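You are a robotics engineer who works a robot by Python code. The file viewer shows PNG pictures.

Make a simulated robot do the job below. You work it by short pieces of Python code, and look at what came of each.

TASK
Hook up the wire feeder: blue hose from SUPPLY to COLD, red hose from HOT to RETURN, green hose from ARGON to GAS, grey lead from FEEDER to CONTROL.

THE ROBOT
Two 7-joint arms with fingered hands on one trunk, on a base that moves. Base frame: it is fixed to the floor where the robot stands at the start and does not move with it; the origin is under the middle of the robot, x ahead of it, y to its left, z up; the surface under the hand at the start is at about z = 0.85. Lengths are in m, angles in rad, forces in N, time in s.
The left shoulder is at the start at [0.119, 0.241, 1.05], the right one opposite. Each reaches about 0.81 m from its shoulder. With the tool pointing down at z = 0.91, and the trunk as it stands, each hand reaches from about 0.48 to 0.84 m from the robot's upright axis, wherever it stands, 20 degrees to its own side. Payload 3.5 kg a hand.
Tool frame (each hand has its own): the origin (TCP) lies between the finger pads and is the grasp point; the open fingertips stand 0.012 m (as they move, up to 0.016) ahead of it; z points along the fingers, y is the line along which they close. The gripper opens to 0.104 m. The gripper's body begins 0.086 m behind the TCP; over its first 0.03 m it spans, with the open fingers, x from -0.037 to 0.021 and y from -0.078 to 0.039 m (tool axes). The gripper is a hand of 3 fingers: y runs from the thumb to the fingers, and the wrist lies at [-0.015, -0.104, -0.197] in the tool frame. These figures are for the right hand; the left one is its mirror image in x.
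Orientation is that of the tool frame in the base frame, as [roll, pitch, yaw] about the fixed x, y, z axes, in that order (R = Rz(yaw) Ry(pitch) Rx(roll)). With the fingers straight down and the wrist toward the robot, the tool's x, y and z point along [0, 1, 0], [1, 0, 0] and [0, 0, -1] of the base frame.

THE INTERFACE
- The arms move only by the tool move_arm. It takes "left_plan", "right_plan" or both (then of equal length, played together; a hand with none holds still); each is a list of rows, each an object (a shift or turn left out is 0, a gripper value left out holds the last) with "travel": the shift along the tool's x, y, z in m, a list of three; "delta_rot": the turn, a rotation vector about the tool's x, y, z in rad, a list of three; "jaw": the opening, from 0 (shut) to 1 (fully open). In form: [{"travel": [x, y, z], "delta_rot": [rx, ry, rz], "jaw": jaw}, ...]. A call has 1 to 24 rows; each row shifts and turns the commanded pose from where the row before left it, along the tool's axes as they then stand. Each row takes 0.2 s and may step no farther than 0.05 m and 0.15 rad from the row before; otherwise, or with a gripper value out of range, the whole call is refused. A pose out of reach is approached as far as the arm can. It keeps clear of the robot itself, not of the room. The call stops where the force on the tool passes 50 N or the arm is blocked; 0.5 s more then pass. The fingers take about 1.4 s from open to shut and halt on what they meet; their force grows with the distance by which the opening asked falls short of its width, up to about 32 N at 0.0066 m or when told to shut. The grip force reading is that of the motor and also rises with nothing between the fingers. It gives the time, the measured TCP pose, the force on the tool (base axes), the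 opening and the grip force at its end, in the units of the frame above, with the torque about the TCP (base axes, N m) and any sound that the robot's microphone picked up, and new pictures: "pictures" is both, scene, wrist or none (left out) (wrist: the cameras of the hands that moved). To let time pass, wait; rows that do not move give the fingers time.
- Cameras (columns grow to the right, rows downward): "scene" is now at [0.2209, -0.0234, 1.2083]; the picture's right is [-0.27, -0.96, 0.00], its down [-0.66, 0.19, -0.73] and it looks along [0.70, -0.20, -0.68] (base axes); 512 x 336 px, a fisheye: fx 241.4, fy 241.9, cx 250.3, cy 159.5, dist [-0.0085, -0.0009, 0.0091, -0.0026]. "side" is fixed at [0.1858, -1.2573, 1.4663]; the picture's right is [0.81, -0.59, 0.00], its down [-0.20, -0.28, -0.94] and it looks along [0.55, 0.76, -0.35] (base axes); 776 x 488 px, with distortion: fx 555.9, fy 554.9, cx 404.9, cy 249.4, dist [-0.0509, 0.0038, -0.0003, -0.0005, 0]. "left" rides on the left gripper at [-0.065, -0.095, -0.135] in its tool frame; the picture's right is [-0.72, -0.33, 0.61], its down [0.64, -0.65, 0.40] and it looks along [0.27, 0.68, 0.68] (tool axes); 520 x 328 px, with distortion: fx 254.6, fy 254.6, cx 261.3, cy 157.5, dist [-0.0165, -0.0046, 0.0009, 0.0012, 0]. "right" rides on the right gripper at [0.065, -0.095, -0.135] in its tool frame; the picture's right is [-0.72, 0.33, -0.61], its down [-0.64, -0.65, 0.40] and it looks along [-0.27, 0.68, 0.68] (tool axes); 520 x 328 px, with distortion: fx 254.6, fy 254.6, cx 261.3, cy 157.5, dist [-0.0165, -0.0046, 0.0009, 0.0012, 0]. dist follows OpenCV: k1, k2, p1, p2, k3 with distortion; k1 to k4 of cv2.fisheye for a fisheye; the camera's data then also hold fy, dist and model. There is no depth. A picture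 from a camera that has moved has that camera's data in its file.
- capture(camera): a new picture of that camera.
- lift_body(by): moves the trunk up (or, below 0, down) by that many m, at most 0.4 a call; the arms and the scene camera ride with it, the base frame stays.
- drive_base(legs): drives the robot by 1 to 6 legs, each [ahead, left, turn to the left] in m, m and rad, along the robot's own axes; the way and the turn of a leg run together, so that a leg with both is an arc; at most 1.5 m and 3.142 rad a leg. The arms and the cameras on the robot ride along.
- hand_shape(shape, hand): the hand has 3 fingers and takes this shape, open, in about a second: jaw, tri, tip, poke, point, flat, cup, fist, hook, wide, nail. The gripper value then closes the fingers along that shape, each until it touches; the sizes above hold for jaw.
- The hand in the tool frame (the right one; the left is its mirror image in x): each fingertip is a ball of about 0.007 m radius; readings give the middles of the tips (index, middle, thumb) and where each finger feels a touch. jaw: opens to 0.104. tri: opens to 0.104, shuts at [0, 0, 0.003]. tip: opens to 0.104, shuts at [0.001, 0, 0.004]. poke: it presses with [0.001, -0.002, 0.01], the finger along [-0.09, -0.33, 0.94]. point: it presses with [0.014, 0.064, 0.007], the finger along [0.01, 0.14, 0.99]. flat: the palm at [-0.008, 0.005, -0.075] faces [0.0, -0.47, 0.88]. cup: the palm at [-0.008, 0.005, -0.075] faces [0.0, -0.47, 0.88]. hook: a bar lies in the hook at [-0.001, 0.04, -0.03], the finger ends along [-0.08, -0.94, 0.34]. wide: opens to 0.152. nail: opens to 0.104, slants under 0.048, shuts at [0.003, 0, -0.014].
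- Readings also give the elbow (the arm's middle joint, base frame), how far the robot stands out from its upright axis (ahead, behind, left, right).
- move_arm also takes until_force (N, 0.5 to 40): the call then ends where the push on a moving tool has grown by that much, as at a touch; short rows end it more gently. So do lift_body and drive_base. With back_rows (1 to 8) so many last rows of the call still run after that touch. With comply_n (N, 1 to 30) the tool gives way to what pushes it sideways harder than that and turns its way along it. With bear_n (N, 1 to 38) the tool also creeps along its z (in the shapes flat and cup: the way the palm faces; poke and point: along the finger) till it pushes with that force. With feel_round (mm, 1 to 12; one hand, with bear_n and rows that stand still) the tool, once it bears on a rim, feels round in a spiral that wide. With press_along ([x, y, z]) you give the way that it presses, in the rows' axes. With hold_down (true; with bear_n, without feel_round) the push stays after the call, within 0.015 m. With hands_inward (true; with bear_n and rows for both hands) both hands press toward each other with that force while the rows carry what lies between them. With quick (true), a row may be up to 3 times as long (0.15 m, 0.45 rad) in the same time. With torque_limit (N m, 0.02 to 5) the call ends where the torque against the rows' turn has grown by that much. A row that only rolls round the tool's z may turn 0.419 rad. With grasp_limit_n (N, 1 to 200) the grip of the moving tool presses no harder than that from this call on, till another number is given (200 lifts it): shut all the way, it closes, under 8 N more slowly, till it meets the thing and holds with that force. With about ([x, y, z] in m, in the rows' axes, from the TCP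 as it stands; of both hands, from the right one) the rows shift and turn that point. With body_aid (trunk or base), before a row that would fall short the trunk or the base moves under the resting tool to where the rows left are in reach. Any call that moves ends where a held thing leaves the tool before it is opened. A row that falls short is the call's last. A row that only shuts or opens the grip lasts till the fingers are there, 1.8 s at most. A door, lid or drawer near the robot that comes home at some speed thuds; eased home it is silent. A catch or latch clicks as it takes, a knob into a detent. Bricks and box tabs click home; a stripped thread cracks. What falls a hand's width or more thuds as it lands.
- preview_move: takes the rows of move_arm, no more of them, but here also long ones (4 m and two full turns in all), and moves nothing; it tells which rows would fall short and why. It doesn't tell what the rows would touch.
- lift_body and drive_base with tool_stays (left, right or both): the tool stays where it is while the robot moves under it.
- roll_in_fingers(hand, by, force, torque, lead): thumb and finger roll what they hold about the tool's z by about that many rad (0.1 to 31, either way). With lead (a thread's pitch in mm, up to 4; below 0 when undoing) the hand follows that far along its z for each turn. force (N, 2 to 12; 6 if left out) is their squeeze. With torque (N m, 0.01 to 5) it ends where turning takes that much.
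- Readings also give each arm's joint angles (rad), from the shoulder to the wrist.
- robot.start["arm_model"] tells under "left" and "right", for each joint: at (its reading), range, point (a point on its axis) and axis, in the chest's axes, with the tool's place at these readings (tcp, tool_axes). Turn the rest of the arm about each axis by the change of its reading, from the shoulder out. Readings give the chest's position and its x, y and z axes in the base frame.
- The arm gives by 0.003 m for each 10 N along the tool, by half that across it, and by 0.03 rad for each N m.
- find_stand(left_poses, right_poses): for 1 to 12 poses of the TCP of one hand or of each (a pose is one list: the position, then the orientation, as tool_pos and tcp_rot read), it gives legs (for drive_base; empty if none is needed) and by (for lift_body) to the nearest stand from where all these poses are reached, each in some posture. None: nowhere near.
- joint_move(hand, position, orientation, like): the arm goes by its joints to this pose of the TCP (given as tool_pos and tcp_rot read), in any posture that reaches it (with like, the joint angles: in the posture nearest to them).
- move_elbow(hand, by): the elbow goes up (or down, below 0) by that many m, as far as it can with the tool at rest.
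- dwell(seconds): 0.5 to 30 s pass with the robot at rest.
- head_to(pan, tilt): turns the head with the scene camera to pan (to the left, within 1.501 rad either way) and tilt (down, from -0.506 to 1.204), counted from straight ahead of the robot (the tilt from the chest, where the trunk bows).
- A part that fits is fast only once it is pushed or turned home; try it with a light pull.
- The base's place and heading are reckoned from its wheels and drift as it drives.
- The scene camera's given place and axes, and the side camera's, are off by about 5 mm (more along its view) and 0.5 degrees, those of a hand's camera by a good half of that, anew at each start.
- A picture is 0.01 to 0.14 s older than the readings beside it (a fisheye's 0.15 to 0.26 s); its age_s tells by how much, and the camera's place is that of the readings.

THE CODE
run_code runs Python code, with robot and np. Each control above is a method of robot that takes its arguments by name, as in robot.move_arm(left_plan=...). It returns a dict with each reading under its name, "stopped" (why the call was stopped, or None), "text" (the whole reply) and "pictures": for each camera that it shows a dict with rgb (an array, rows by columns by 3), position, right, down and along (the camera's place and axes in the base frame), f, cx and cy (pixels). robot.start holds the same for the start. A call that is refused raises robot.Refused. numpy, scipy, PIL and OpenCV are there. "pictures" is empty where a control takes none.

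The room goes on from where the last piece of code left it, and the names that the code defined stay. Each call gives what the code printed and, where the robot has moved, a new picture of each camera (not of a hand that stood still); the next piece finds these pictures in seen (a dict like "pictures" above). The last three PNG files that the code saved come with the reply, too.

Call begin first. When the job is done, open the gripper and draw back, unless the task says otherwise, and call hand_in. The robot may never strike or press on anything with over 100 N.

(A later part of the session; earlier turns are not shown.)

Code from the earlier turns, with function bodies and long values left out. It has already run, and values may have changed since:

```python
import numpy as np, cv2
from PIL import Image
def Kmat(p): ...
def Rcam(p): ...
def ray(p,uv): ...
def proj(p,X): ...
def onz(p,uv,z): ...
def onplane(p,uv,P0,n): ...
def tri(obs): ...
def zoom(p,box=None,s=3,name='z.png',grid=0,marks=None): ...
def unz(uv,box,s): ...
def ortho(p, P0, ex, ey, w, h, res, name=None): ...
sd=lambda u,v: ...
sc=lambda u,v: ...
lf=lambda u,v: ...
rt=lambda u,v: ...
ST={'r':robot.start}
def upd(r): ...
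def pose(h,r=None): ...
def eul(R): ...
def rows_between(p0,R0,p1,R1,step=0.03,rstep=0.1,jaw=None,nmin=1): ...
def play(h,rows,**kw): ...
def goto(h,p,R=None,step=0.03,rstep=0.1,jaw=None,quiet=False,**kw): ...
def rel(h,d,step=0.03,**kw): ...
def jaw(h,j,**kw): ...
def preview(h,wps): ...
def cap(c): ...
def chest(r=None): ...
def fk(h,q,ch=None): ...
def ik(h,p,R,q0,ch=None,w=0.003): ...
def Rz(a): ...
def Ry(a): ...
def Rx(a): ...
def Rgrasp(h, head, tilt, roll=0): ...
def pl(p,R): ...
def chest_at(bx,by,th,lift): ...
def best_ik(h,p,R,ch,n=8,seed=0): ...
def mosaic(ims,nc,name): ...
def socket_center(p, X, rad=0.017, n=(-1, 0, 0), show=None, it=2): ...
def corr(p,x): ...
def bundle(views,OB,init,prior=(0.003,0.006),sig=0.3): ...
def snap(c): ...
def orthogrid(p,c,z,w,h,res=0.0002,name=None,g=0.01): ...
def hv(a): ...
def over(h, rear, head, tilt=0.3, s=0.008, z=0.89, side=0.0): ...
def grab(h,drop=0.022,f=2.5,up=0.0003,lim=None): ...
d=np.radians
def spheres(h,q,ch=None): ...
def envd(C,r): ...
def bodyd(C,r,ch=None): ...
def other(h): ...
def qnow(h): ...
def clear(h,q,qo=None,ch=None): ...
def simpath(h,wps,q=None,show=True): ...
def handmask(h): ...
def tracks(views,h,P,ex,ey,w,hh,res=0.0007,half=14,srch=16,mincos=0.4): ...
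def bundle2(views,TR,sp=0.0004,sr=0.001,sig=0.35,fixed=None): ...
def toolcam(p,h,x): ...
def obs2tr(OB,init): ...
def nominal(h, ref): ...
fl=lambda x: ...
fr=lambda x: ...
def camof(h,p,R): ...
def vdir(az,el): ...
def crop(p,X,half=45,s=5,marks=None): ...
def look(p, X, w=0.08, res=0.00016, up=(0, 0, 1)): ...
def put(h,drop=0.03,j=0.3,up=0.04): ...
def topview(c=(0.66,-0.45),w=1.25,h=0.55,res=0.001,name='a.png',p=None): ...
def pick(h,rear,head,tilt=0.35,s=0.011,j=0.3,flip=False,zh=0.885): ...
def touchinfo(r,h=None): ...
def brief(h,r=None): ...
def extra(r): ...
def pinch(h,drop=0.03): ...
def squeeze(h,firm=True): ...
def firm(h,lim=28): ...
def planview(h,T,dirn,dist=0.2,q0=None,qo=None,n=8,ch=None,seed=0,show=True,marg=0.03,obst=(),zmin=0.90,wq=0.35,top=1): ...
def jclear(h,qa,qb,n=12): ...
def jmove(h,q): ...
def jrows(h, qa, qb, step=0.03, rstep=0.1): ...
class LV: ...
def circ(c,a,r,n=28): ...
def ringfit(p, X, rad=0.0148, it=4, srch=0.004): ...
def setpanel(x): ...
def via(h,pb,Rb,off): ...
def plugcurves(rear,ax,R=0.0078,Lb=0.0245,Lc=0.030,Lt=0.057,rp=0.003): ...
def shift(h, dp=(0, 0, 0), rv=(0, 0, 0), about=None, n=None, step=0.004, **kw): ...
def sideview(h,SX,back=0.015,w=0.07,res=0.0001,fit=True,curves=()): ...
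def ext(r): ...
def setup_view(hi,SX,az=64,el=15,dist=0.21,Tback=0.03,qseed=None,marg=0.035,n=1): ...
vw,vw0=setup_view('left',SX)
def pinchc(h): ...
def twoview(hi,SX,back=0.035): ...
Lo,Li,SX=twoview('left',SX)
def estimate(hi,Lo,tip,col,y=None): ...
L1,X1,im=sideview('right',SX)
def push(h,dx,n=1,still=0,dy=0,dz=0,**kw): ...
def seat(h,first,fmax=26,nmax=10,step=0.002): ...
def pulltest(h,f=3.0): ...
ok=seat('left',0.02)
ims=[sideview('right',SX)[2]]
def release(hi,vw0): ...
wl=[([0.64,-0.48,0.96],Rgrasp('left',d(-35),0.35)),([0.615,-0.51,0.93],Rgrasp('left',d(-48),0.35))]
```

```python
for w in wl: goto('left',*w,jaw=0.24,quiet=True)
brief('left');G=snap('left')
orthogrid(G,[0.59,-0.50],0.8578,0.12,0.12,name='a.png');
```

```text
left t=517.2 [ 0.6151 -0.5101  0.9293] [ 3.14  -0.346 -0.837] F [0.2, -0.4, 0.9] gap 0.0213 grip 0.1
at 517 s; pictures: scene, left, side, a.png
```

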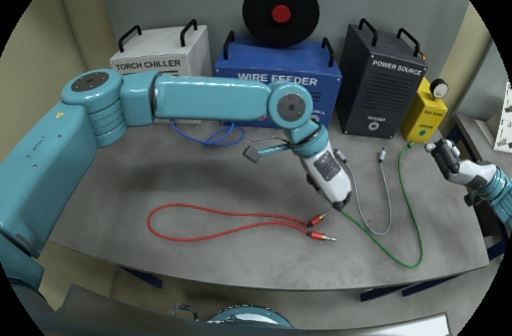

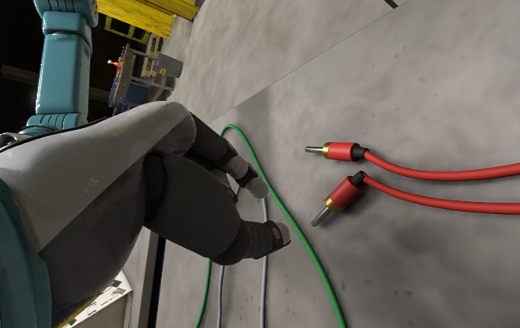

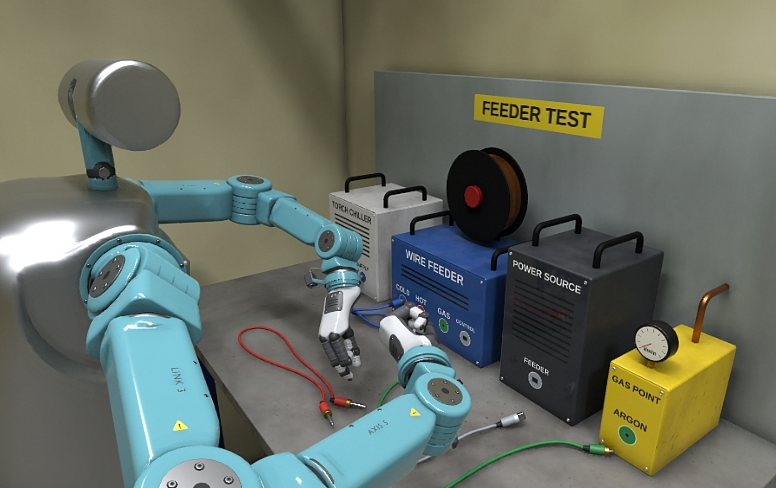

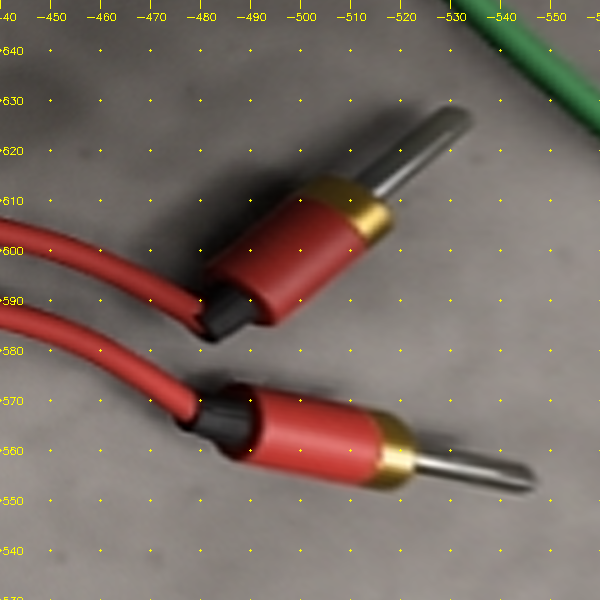

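```python
if pick('left',[0.5905,-0.4875],d(-50.9),s=0.011,j=0.27):
    rel('left',[0,0,0.02],step=0.01);firm('left',26)
    wl=[([0.68,-0.45,0.93],Rgrasp('left',d(-30),0.38)),([0.78,-0.37,0.925],Rgrasp('left',d(0),0.38))]
    simpath('left',wl)
    for w in wl: r=goto('left',*w,step=0.015)
    G1=snap('left');u1=ringfit(G1,[0.882,-0.351,0.899],rad=0.0155);print(u1)
    goto('left',[0.808,u1[1][1]-0.012,0.906],Rgrasp('left',d(0.5),0.38),step=0.01)
    G2=snap('left');u2=ringfit(G2,u1[1],rad=0.0155);print(u2)
    SX=u2[1];setpanel(0.88)
    vw,vw0=setup_view('left',SX,Tback=0.04)
    simpath('right',[vw0[:2],vw[:2]]);preview('right',[vw0[:2],vw[:2]])
```

```text
>> stopped in row 9 (left hand): force
left t=521.1 [ 0.596  -0.4943  0.8638] [ 3.14  -0.345 -0.891] F [-0.3, 0.4, 0.2] gap 0.0258 grip 0.0 STOP
    ['left_touch: [[-0.0016, 0.0236, 0.0117], -, -]']
   grip [7.4, 5.8, 6.5] gap 0.0113 tips [-0.0008, 0.0115, 0.0037] [0.0002, -0.0134, 0.0023]
left t=523.4 [ 0.5956 -0.4954  0.8634] [ 3.14  -0.345 -0.891] F [-0.1, -0.8, -0.7] gap 0.0113 grip 6.5 
    ['left_touch: [[0.0, 0.0068, 0.0052], -, [0.0001, -0.0093, 0.0043]]']
left t=524.3 [ 0.5966 -0.4951  0.8831] [ 3.142 -0.345 -0.891] F [0.0, -0.7, 0.7] gap 0.0113 grip 6.9 
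   firm 11.8 gap 0.0096 tips [-0.0009, 0.0111, 0.0048] [0.0002, -0.0134, 0.0023]
    ['left_touch: [[-0.0017, 0.0068, 0.0047], -, [-0.0009, -0.0093, 0.0044]]']
  q [ 1.64  0.31 -1.74  1.61  1.85 -0.71 -1.11] err 0.0000 clear env/arm/body [0.037 0.205 0.174]
  q [ 1.71  0.42 -1.86  1.53  1.62 -0.55 -0.63] err 0.0000 clear env/arm/body [0.064 0.24  0.192]
left t=527.1 [ 0.6797 -0.4486  0.9294] [ 3.139 -0.385 -0.524] F [0.0, 0.1, -0.1] gap 0.0098 grip 11.8 
left t=529.3 [ 0.7792 -0.3709  0.9226] [-3.135 -0.378 -0.002] F [0.4, -0.2, 0.1] gap 0.0098 grip 11.6 
(array([242.5058, 300.4763]), array([ 0.882 , -0.3498,  0.8994]), 0.015073025748174042, 90)
left t=530.4 [ 0.8087 -0.3618  0.9095] [ 3.138 -0.378  0.011] F [0.8, 0.0, -0.4] gap 0.0098 grip 11.5 
(array([237.7185, 275.0365]), array([ 0.882 , -0.3493,  0.8991]), 0.015134074108387947, 89)
view 0.4 q [ 0.95  0.64 -1.04  1.65 -0.23  0.25 -0.23] tcp [ 0.828 -0.412  1.045] dist 0.227 az -64 el 14 pix [81. 57.] clear [0.04  0.035 0.21 ]
  entry [0.095 0.146 0.24 ] [0.04  0.036 0.21 ]
  q [-1.13  2.18  0.65  1.92  1.27  0.85 -1.29] err 0.0001 clear env/arm/body [0.1   0.146 0.248]
  q [-1.13  2.55  0.68  1.79  1.66  0.83 -1.43] err 0.0383 clear env/arm/body [0.056 0.065 0.219]
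every row is in reach
right fingertips at the last pose, as now bent (base frame): [[0.778, -0.439, 1.035], [0.78, -0.443, 1.05], [0.803, -0.4, 1.028]]
at 530 s; pictures: scene, left, side
```

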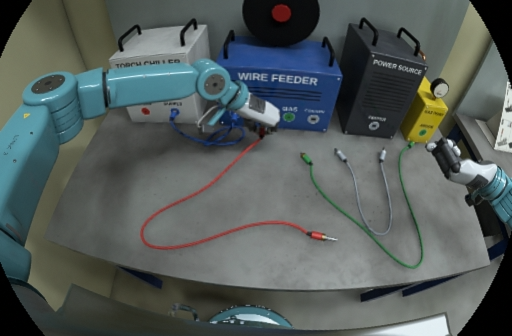

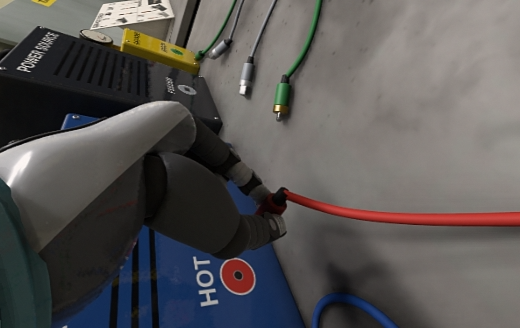

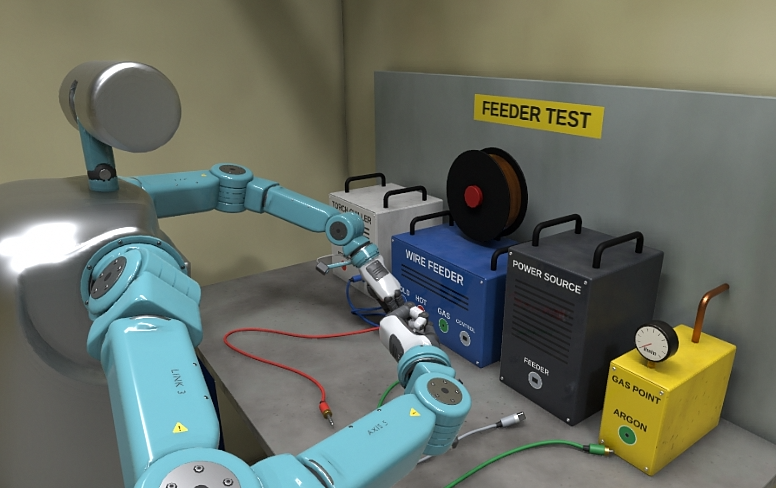

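```python
print(qnow('right'))
jmove('right',vw0[2]);goto('right',*vw[:2],step=0.02);brief('left')
Lo,Li,SX=twoview('left',SX)
pc=pinchc('left');cv_=plugcurves(pc+[-0.010,0,-0.002],[1,0,0],Lt=0.059)
mosaic([Lo.img(cv_),Li.img(cv_)],2,'a.png')
```

```text
[-0.695  1.272  0.602  2.051  0.033  0.817 -0.288]
right t=533.3 [ 0.7689 -0.5319  1.0651] [1.215 1.393 1.656] F [-0.1, 0.4, 0.0] gap 0.0001 grip 0.0 
   q [0.696, 1.023, -0.791, 1.913, -0.136, 0.4, -0.215]
right t=535.3 [ 0.8266 -0.4121  1.0438] [1.213 1.401 1.655] F [-0.2, -0.2, 0.9] gap 0.0001 grip 0.0 
left t=535.3 [ 0.8084 -0.362   0.9097] [ 3.138 -0.378  0.013] F [-0.2, -0.3, -1.3] gap 0.0108 grip 11.6 
ring (array([ 0.882 , -0.3543,  0.9004]), 0.015274037913902114, 90) (array([ 0.882 , -0.3496,  0.8991]), 0.015170627072278998, 88) 
socket [ 0.8842 -0.3506  0.8989] [-0.3 -0.9 -1.1  0.2] pinch [ 0.8078 -0.3609  0.9064]
at 535 s; pictures: scene, right, side, a.png
```

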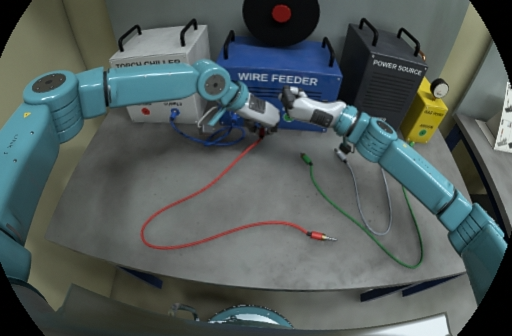

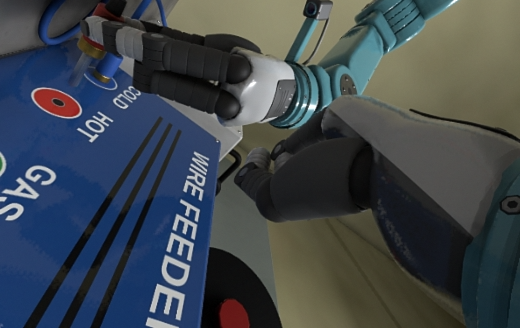

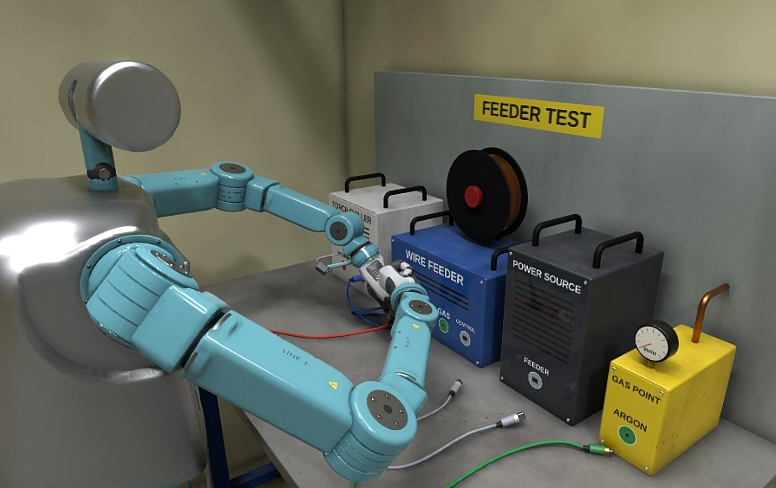

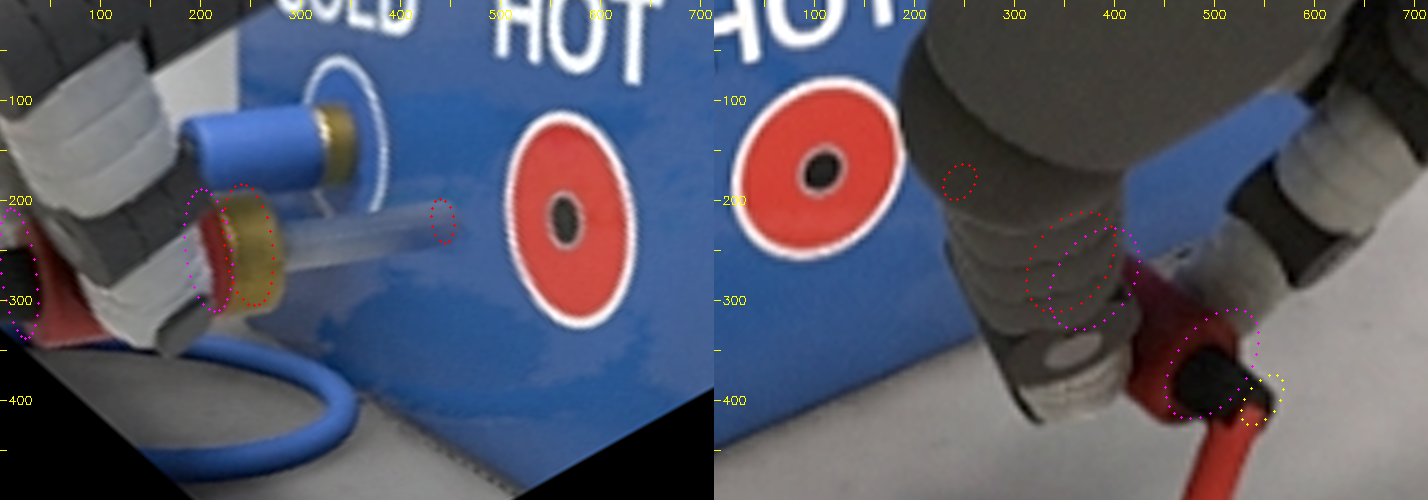

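```python
t,pit=estimate('left',Lo,(460,221),(264,251))
print('rear',onplane(*Li.pix(478,372),[pc[0]-0.008,0,0],[1,0,0]),'tail',onplane(*Li.pix(538,405),[pc[0]-0.017,0,0],[1,0,0]))
def approach(hi,t,pit,SX,gap=0.004,dy=0,dz=-0.001,yaw=0):
    dp=SX-t-[gap,0,0]+[0,dy,dz];print('move',dp)
    shift(hi,[0.3*dp[0],dp[1],dp[2]],[0,pit,yaw],about=t)
    shift(hi,[0.7*dp[0],0,0],step=0.002,until_force=2)
    L1,X1,im=sideview(other(hi),SX);Image.fromarray(im).save('a.png');return L1,X1
L1,X1=approach('left',t,pit,SX,dy=-0.0005,dz=0)
```

```text
tip [ 0.86   -0.3603  0.9039] len 0.0297 pitch 1.3
rear [ 0.7998 -0.3592  0.9027] tail [ 0.7908 -0.3613  0.9021]
move [ 0.0201  0.0092 -0.005 ]
left t=536.3 [ 0.8136 -0.3515  0.9044] [ 3.138 -0.357  0.011] F [0.3, 0.4, -0.3] gap 0.0108 grip 11.8 
left t=538.3 [ 0.8286 -0.3527  0.9044] [ 3.138 -0.357  0.011] F [-0.3, 0.5, 0.0] gap 0.0108 grip 11.5
at 538 s; pictures: scene, left, side, a.png
```

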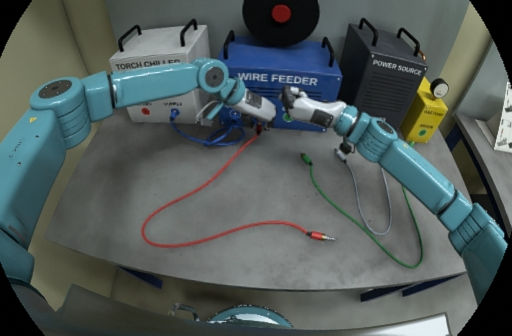

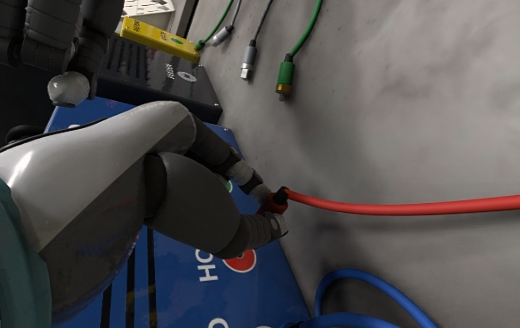

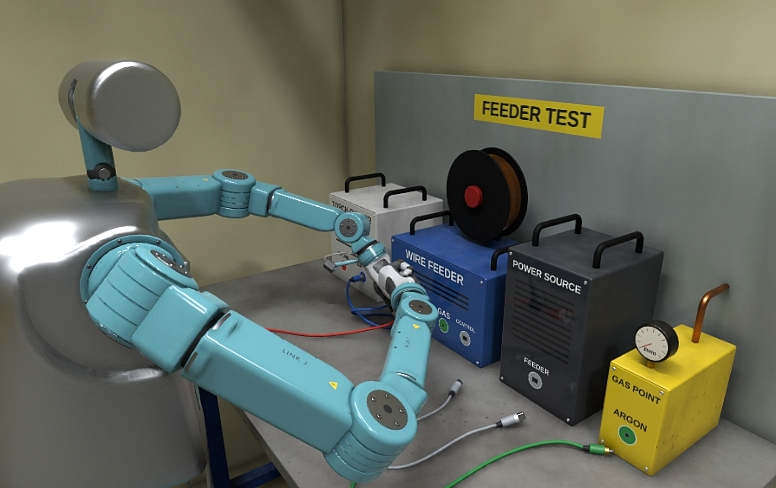

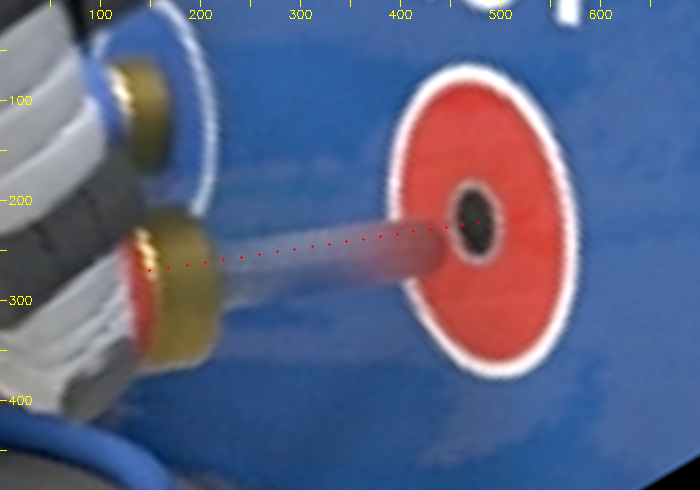

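```python
shift('left',[0,0.0004,0.0017])
r=shift('left',[0.012,0,0],step=0.001,until_force=2.5)
L1,X1,im=sideview('right',SX);Image.fromarray(im).save('a.png')
```

```text
left t=538.9 [ 0.8283 -0.3513  0.9073] [ 3.136 -0.36   0.013] F [0.5, -0.1, -0.1] gap 0.0108 grip 11.5 
left t=541.6 [ 0.8399 -0.3526  0.9044] [ 3.136 -0.358  0.011] F [-0.9, 0.0, -0.7] gap 0.0108 grip 11.5
at 542 s; pictures: scene, left, side, a.png
```

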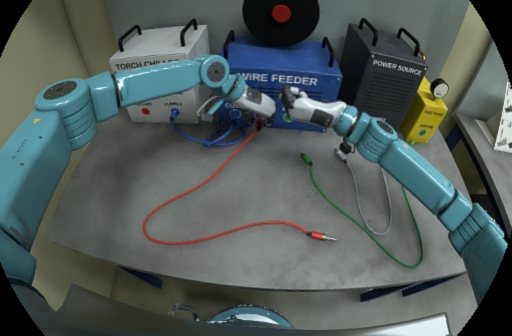

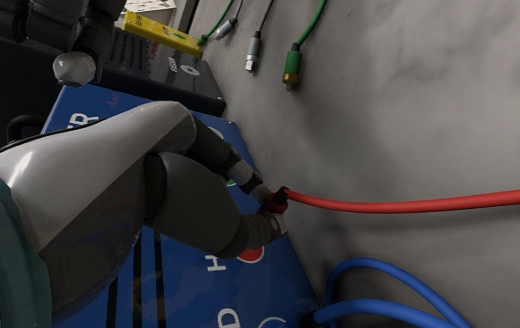

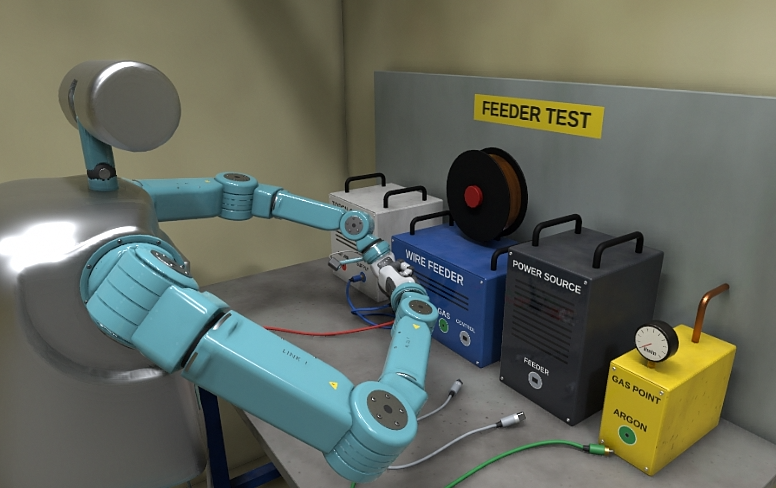

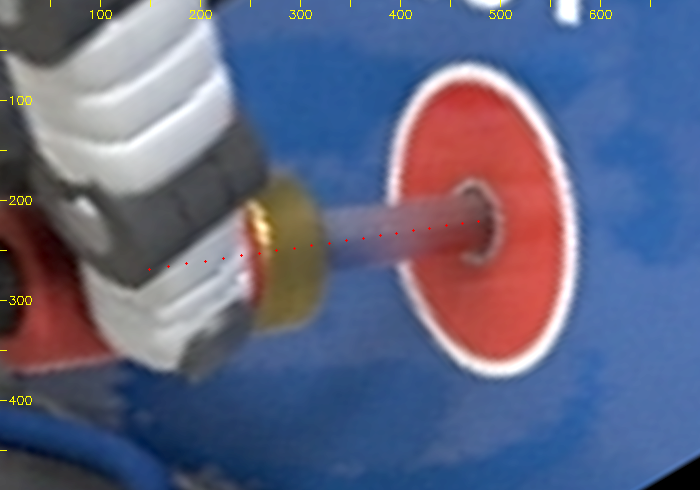

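```python
ok=seat('left',0.02);print('snap',ok)
ims=[sideview('right',SX)[2]]
if ok:
    hold=pulltest('left');print('holds',hold);ims.append(sideview('right',SX)[2])
    if hold:
        release('left',vw0)
        goto('right',[0.72,-0.72,1.10],vw0[1],quiet=True);print(qnow('right'))
        goto('left',[0.72,-0.36,1.02],Rgrasp('left',d(-10),0.35),quiet=True)
        topview(c=(0.68,-0.3),w=0.7,h=0.5,res=0.001,name='b.png')
mosaic(ims,2,'a.png')
```

```text
left t=544.5 [ 0.8544 -0.3529  0.9073] [ 3.136 -0.352  0.01 ] F [-11.0, 0.0, 0.4] gap 0.009 grip 25.4 
left t=545.0 [ 0.8551 -0.3521  0.9047] [ 3.137 -0.349  0.008] F [-14.6, 2.1, 0.4] gap 0.009 grip 25.7 
left t=545.6 [ 0.8587 -0.3526  0.9064] [ 3.136 -0.35   0.008] F [-11.9, 1.3, -0.2] gap 0.0085 grip 25.9 
left t=546.2 [ 0.859  -0.3525  0.9068] [ 3.136 -0.351  0.007] F [-10.7, -0.1, -0.3] gap 0.0085 grip 26.4 
left t=546.8 [ 0.8625 -0.3528  0.9059] [ 3.136 -0.351  0.008] F [-11.1, 0.6, -1.1] gap 0.0092 grip 25.9 
   >> heard: snap
left t=547.4 [ 0.8647 -0.3527  0.9068] [ 3.136 -0.351  0.008] F [-10.7, 1.2, 0.0] gap 0.0093 grip 25.6 
snap True
left t=551.4 [ 0.8606 -0.3503  0.9057] [ 3.136 -0.361  0.015] F [5.2, -0.8, -0.3] gap 0.0088 grip 26.2 
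holds True
left t=553.5 [ 0.8605 -0.3503  0.9056] [ 3.136 -0.358  0.012] F [0.3, -0.7, 0.3] gap 0.0299 grip 0.1 
left t=556.9 [ 0.8399 -0.3493  0.9568] [ 3.135 -0.36   0.014] F [-0.9, 1.1, 0.1] gap 0.0299 grip 0.1 
[ 0.3    1.534 -0.503  1.737  0.328  0.984 -0.412]
at 560 s; pictures: scene, right, left, side, b.png, a.png
```

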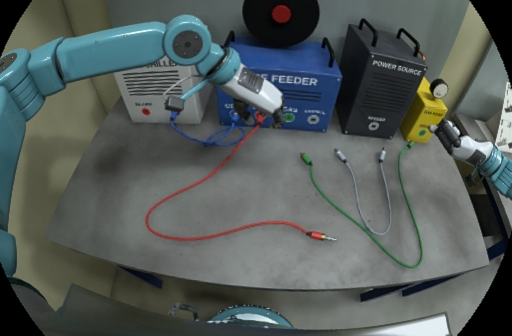

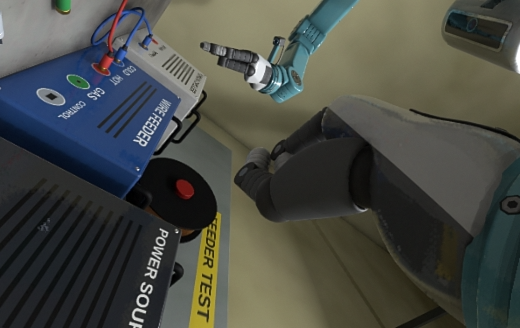

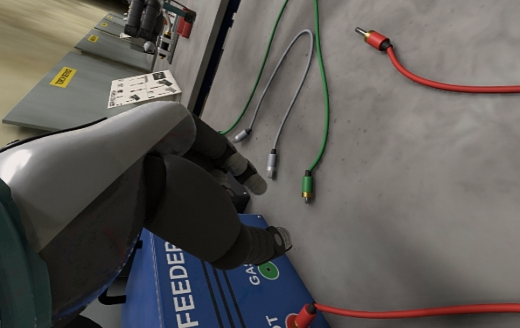

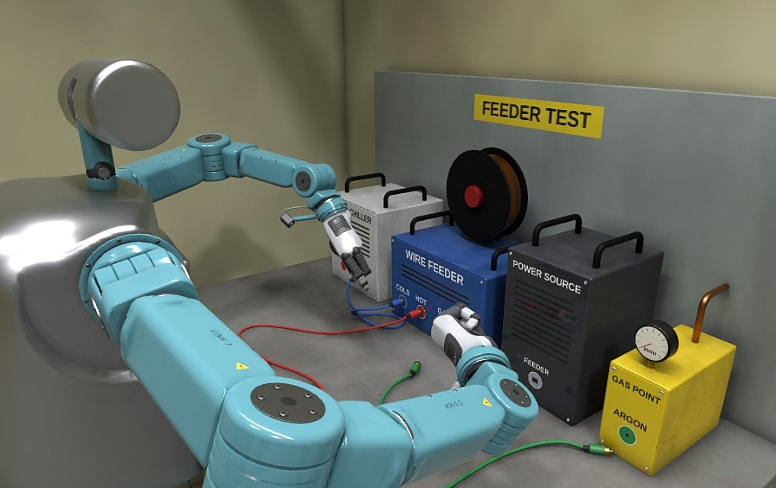

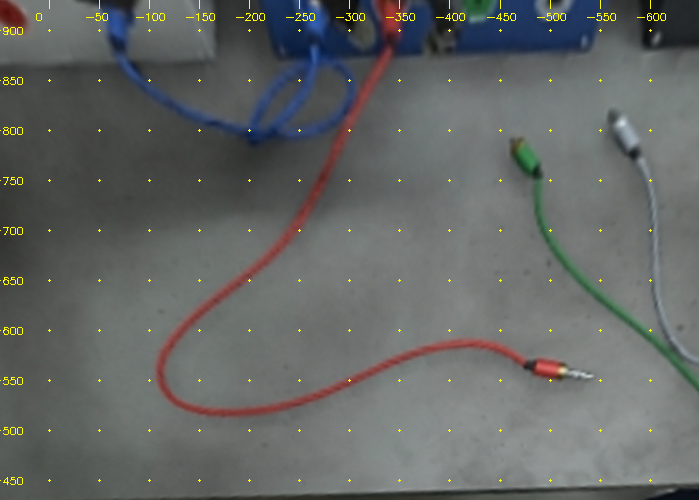

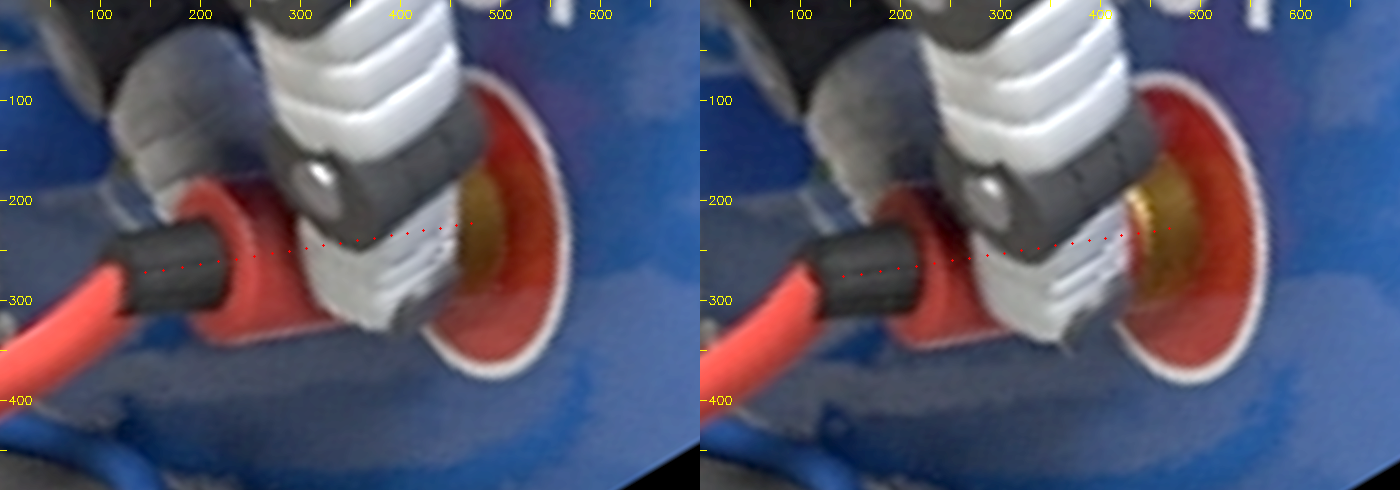

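```python
wl=[([0.60,-0.48,0.98],Rgrasp('left',d(-60),0.35)),([0.562,-0.515,0.93],Rgrasp('left',d(-99),0.35)),([0.563,-0.50,0.863],Rgrasp('left',d(-99),0.35))]
simpath('left',wl);r=preview('left',wl)
if 'every row is in reach' in r['text']:
    for w in wl[:2]: goto('left',*w,jaw=0.29,quiet=True)
    brief('left');print(qnow('left'));G=snap('left')
    orthogrid(G,[0.562,-0.505],0.8578,0.12,0.12,name='a.png');
```

```text
q [ 1.65  0.19 -1.58  1.59  2.08 -1.07 -1.5 ] err 0.0000 clear env/arm/body [0.119 0.228 0.17 ]
  q [ 1.53 -0.16 -1.61  1.15  2.14 -1.51 -2.16] err 0.0000 clear env/arm/body [0.069 0.169 0.133]
  q [ 1.42 -0.14 -1.68  1.11  2.08 -1.45 -2.26] err 0.0000 clear env/arm/body [0.002 0.175 0.132]
every row is in reach
left fingertips at the last pose, as now bent (base frame): [[0.538, -0.497, 0.859], [0.566, -0.491, 0.91], [0.584, -0.504, 0.86]]
left t=564.2 [ 0.5618 -0.5165  0.9306] [-3.141 -0.353 -1.727] F [0.1, 0.3, -0.2] gap 0.0327 grip 0.0 
[ 1.536 -0.168 -1.597  1.155  2.142 -1.51  -2.15 ]
at 564 s; pictures: scene, left, side, a.png
```

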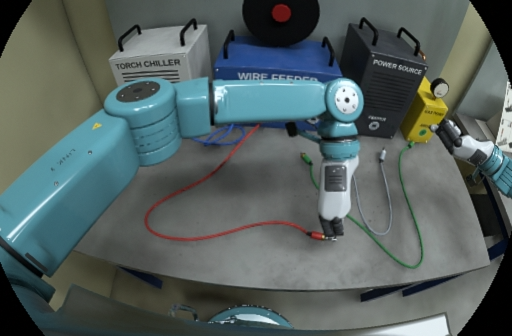

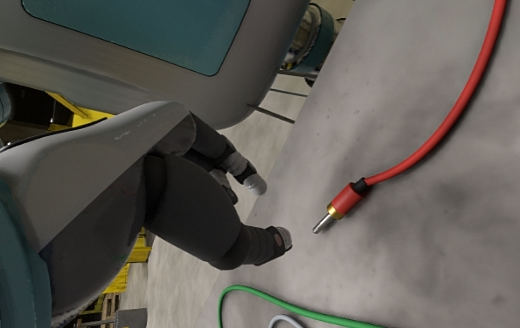

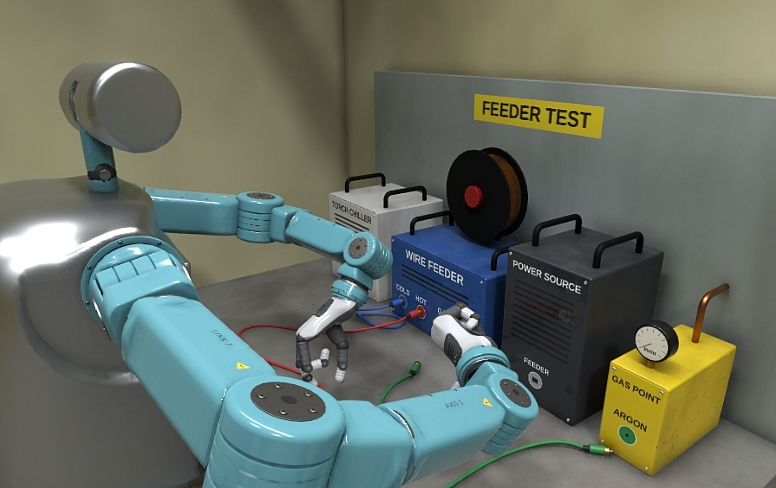

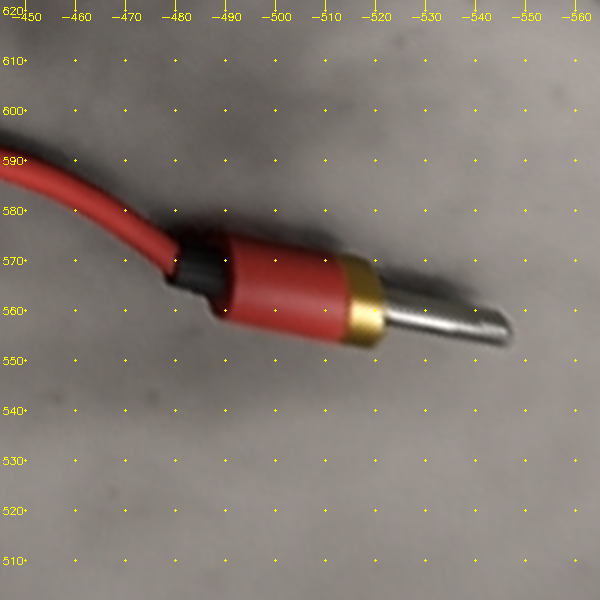

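```python
if pick('left',[0.5673,-0.4885],d(-100.8),s=0.011,j=0.29):
    rel('left',[0,0,0.02],step=0.01);firm('left',26)
    wl=[([0.64,-0.44,0.99],Rgrasp('left',d(-60),0.38)),([0.72,-0.28,1.03],Rgrasp('left',d(-20),0.38)),([0.74,-0.15,1.02],Rgrasp('left',d(0),0.38))]
    simpath('left',wl);ims=[]
    for w in wl:
        r=goto('left',*w,step=0.015);ims.append(topview(c=(0.66,-0.2),w=0.65,h=0.5,res=0.0012,name=None))
        if r['stopped']: break
    mosaic(ims,3,'a.png')
```

```text
>> stopped in row 10 (left hand): force
left t=568.1 [ 0.5667 -0.4977  0.8617] [-3.139 -0.353 -1.759] F [0.5, 0.3, -0.2] gap 0.0238 grip 13.0 STOP
    ['left_touch: [[-0.0007, 0.0081, 0.0027], -, [-0.0011, -0.0071, 0.0019]]']
   grip [9.5, 10.0] gap 0.0159 tips [-0.0013, 0.0123, 0.0026] [0.0003, -0.0141, 0.0023]
left t=569.8 [ 0.5659 -0.4991  0.8631] [-3.14  -0.353 -1.76 ] F [0.1, 0.1, 1.7] gap 0.0159 grip 10.0 
    ['left_touch: [[-0.001, 0.008, 0.0045], -, [-0.0011, -0.0065, 0.0033]]']
left t=570.7 [ 0.565  -0.4988  0.8829] [-3.139 -0.353 -1.759] F [0.5, 0.0, -0.8] gap 0.0166 grip 6.6 
   firm 11.9 gap 0.014 tips [-0.0013, 0.0123, 0.0026] [0.0, -0.0132, 0.0015]
    ['left_touch: [[-0.001, 0.0076, 0.0049], -, [-0.0012, -0.0071, 0.0047]]']
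  q [ 1.59  0.28 -1.46  1.53  2.07 -1.21 -1.61] err 0.0000 clear env/arm/body [0.057 0.225 0.152]
  q [ 1.68  0.77 -1.46  1.75  1.95 -1.03 -1.17] err 0.0000 clear env/arm/body [0.136 0.286 0.198]
  q [ 1.66  1.08 -1.47  1.79  1.9  -0.97 -1.09] err 0.0000 clear env/arm/body [0.117 0.436 0.238]
left t=574.0 [ 0.6402 -0.439   0.9916] [-3.137 -0.382 -1.046] F [-0.3, 0.3, -1.1] gap 0.0148 grip 12.1 
left t=577.1 [ 0.721  -0.283   1.0299] [ 3.141 -0.375 -0.349] F [0.0, 0.1, 0.1] gap 0.0133 grip 12.1 
left t=579.3 [ 0.7391 -0.1486  1.0185] [-3.139 -0.383 -0.003] F [0.4, -0.8, -0.3] gap 0.0133 grip 11.6
at 579 s; pictures: scene, left, side, a.png
```

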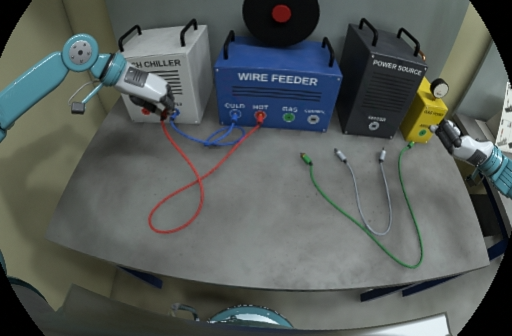

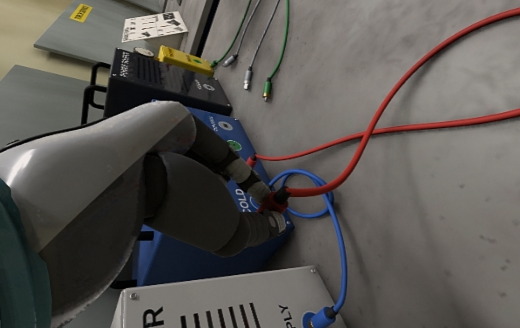

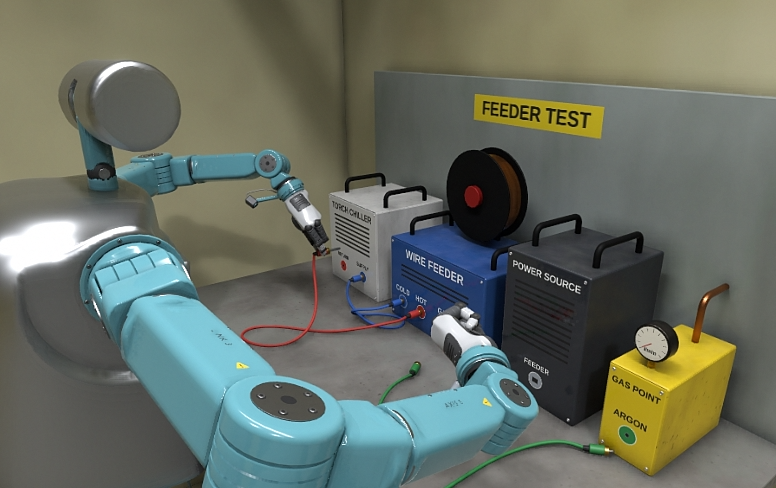

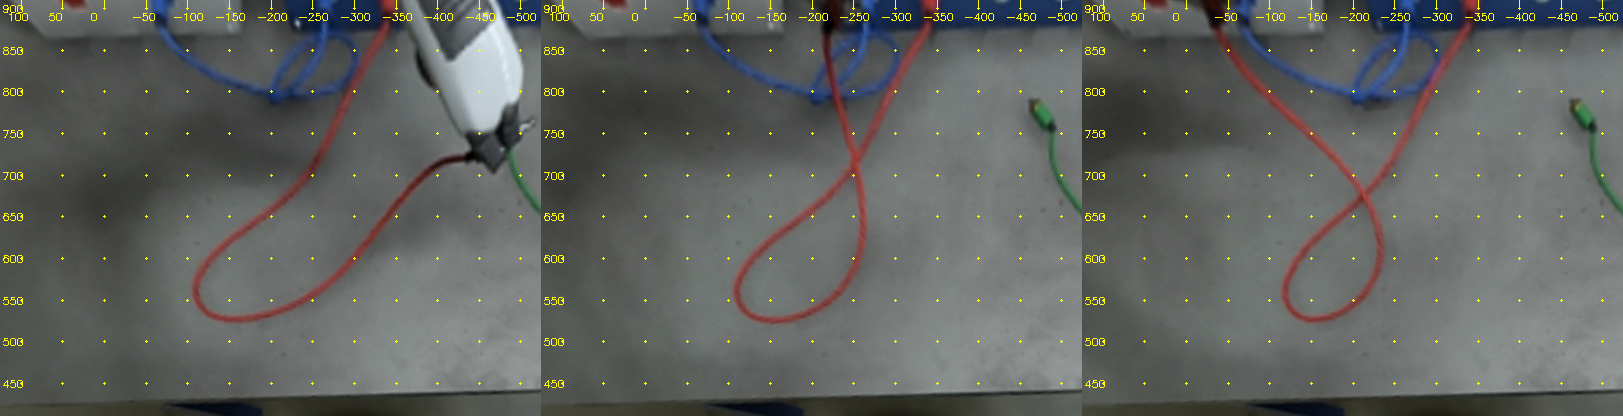

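```python
goto('left',[0.75,-0.16,0.97],Rgrasp('left',d(0),0.38),step=0.015,quiet=True)
r=upd(robot.drive_base(legs=[[0.0,0.16,0.0]])); extra(r); print(r['robot x, y, heading'],r['left_elbow']);brief('left')
def preinsert(hi,guess,tilt=0.38,head=0.5,x1=0.78,x2=0.808,roll=0):
    sg=-1 if hi=='left' else 1
    goto(hi,[x1,guess[1]+sg*0.02,0.925],Rgrasp(hi,d(head),tilt,roll),step=0.012)
    G1=snap(hi);u1=ringfit(G1,guess,rad=0.0155,srch=0.008);u1=ringfit(G1,u1[1],rad=0.0155);print(u1[1:])
    if u1[3]<60: print('ring not found');return None
    goto(hi,[x2,u1[1][1]+sg*0.012,0.906],Rgrasp(hi,d(head),tilt,roll),step=0.01)
    G2=snap(hi);u2=ringfit(G2,u1[1],rad=0.0155);print(u2[1:]);return u2[1]
SX=preinsert('left',[0.879,0.0,0.899]);print(ST['r']['left_elbow'])
if SX is not None:
    setpanel(0.877)
    vw,vw0=setup_view('left',SX,Tback=0.04)
```

```text
[0.2193, -0.2211, 0.014] [0.456, 0.2655, 1.175]
left t=582.3 [0.7484 0.003  0.9718] [ 3.139 -0.376 -0.001] F [0.0, -0.7, -0.6] gap 0.0132 grip 11.8 
left t=584.0 [ 0.7807 -0.0202  0.9254] [ 3.141 -0.379  0.008] F [-0.4, 0.0, 0.1] gap 0.0135 grip 11.7 
(array([0.879 , 0.0004, 0.895 ]), 0.01565600415233079, 90)
left t=585.2 [ 0.807  -0.0104  0.906 ] [ 3.138 -0.379  0.005] F [-0.4, 0.7, -0.5] gap 0.0128 grip 11.8 
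(array([0.879 , 0.0014, 0.8968]), 0.015611923540827624, 90)
[0.5019, 0.2224, 1.1421]
view 0.3 q [ 1.03  0.12 -1.13  1.35 -0.24  0.05 -0.4 ] tcp [ 0.825 -0.059  1.042] dist 0.225 az -64 el 14 pix [82. 57.] clear [0.04  0.035 0.134]
  entry [0.056 0.145 0.169] [0.04  0.036 0.134]
at 585 s; pictures: scene, right, left, side
```

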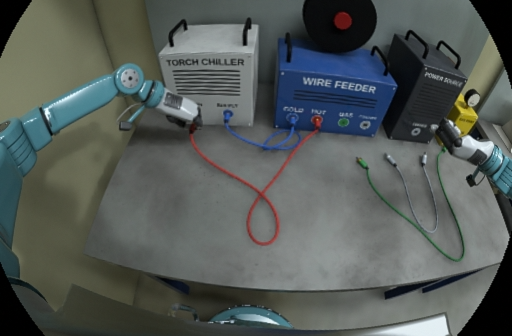

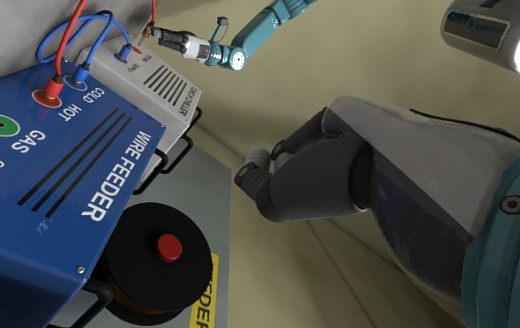

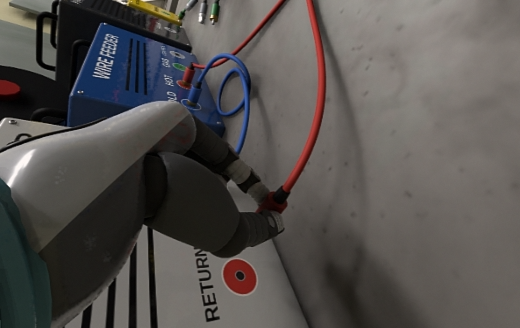

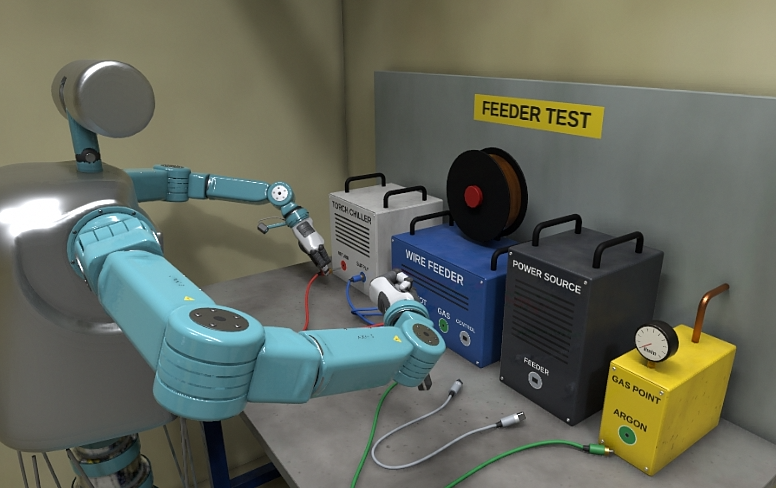

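```python
jmove('right',vw0[2]);goto('right',*vw[:2],step=0.02);brief('left')
Lo,Li,SX=twoview('left',SX)
pc=pinchc('left');cv_=plugcurves(pc+[-0.010,0,-0.002],[1,0,0],Lt=0.059)
mosaic([Lo.img(cv_),Li.img(cv_)],2,'a.png')
```

```text
right t=588.2 [ 0.7654 -0.1777  1.0634] [1.191 1.401 1.639] F [-0.3, 0.7, 0.1] gap 0.0001 grip 0.2 
   q [1.508, 0.614, -1.826, 1.888, -1.297, -0.508, 1.126]
right t=590.0 [ 0.8259 -0.0591  1.0411] [1.191 1.401 1.639] F [-0.9, 0.0, 0.1] gap 0.0001 grip 0.2 
left t=590.0 [ 0.8065 -0.011   0.9069] [-3.141 -0.383  0.005] F [-0.1, 0.0, 0.0] gap 0.013 grip 12.0 
ring (array([0.879 , 0.0079, 0.8965]), 0.01600872246232289, 88) (array([0.879 , 0.0015, 0.8959]), 0.015581154873065401, 90) 
socket [0.8758 0.003  0.8978] [ 0.   0.   0.1 -0. ] pinch [ 0.8065 -0.0123  0.9033]
at 590 s; pictures: scene, right, side, a.png
```

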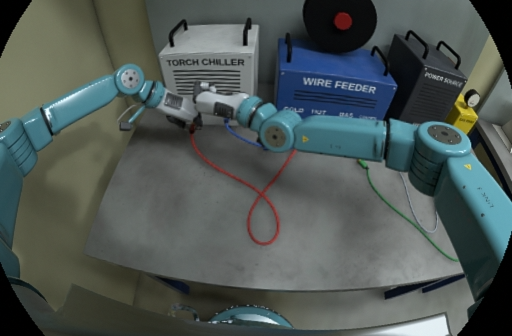

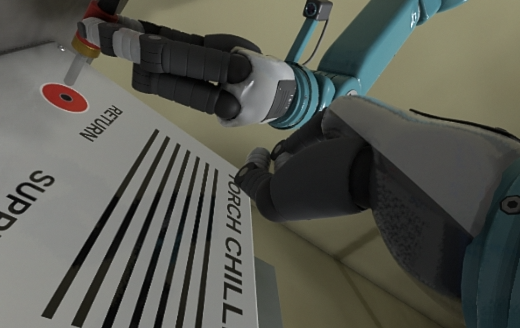

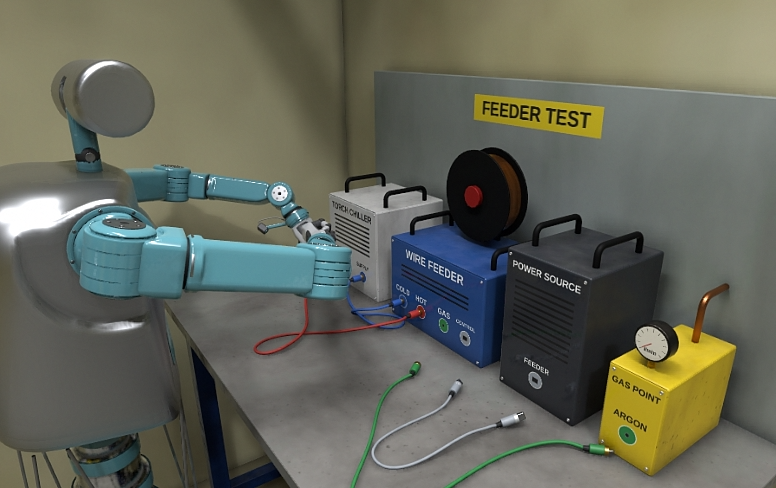

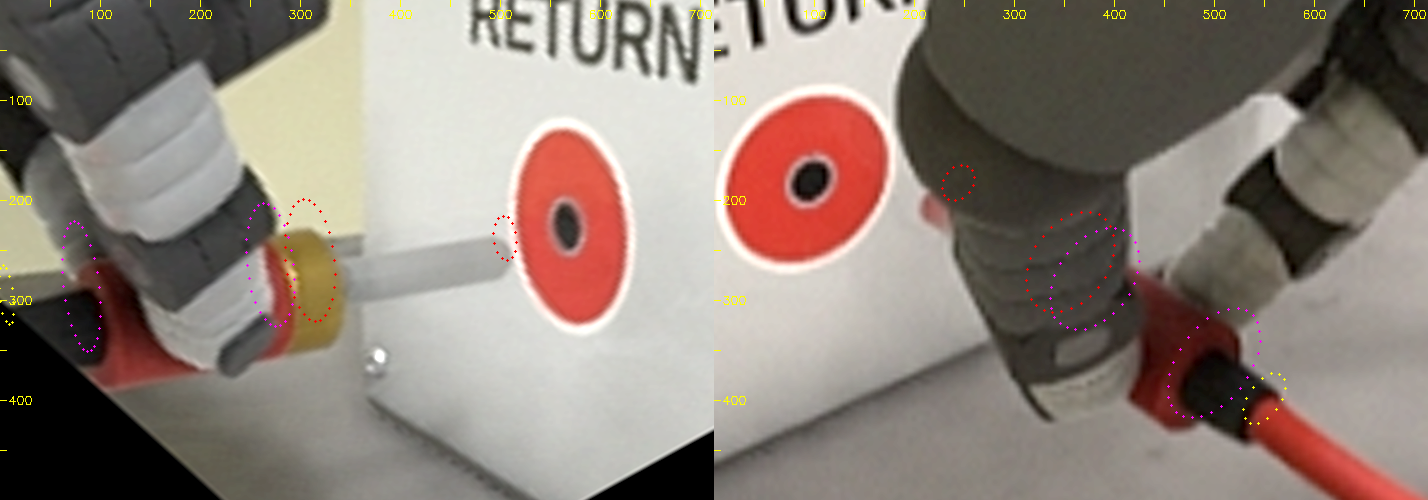

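```python
t,pit=estimate('left',Lo,(513,256),(322,284))
t2,res=tri([Lo.pix(513,256),Li.pix(213,206)]);print(t2,res)
print('rear',tri([Lo.pix(97,325),Li.pix(481,378)]))
```

```text
tip [ 0.857  -0.0121  0.8985] len 0.0287 pitch 1.2
[ 0.859  -0.0085  0.8973] [-0.1 -0.4 -0.5  0.1]
rear (array([ 0.799 , -0.0121,  0.8965]), array([ 0. ,  1.1,  1.3, -0.6]))
at 590 s; pictures: none, as the robot has not moved
```

```python
L1,X1=approach('left',t2,d(0.9),SX,dy=0,dz=0,yaw=d(-2.3))
```

```text
move [0.0128 0.0115 0.0005]
left t=591.2 [0.811  0.0022 0.9087] [-3.138 -0.37  -0.026] F [-0.6, -0.1, -0.5] gap 0.013 grip 12.2 
left t=592.6 [0.8207 0.0019 0.9064] [-3.138 -0.368 -0.026] F [-0.2, -0.1, -0.1] gap 0.0129 grip 11.6
at 593 s; pictures: scene, left, side, a.png
```

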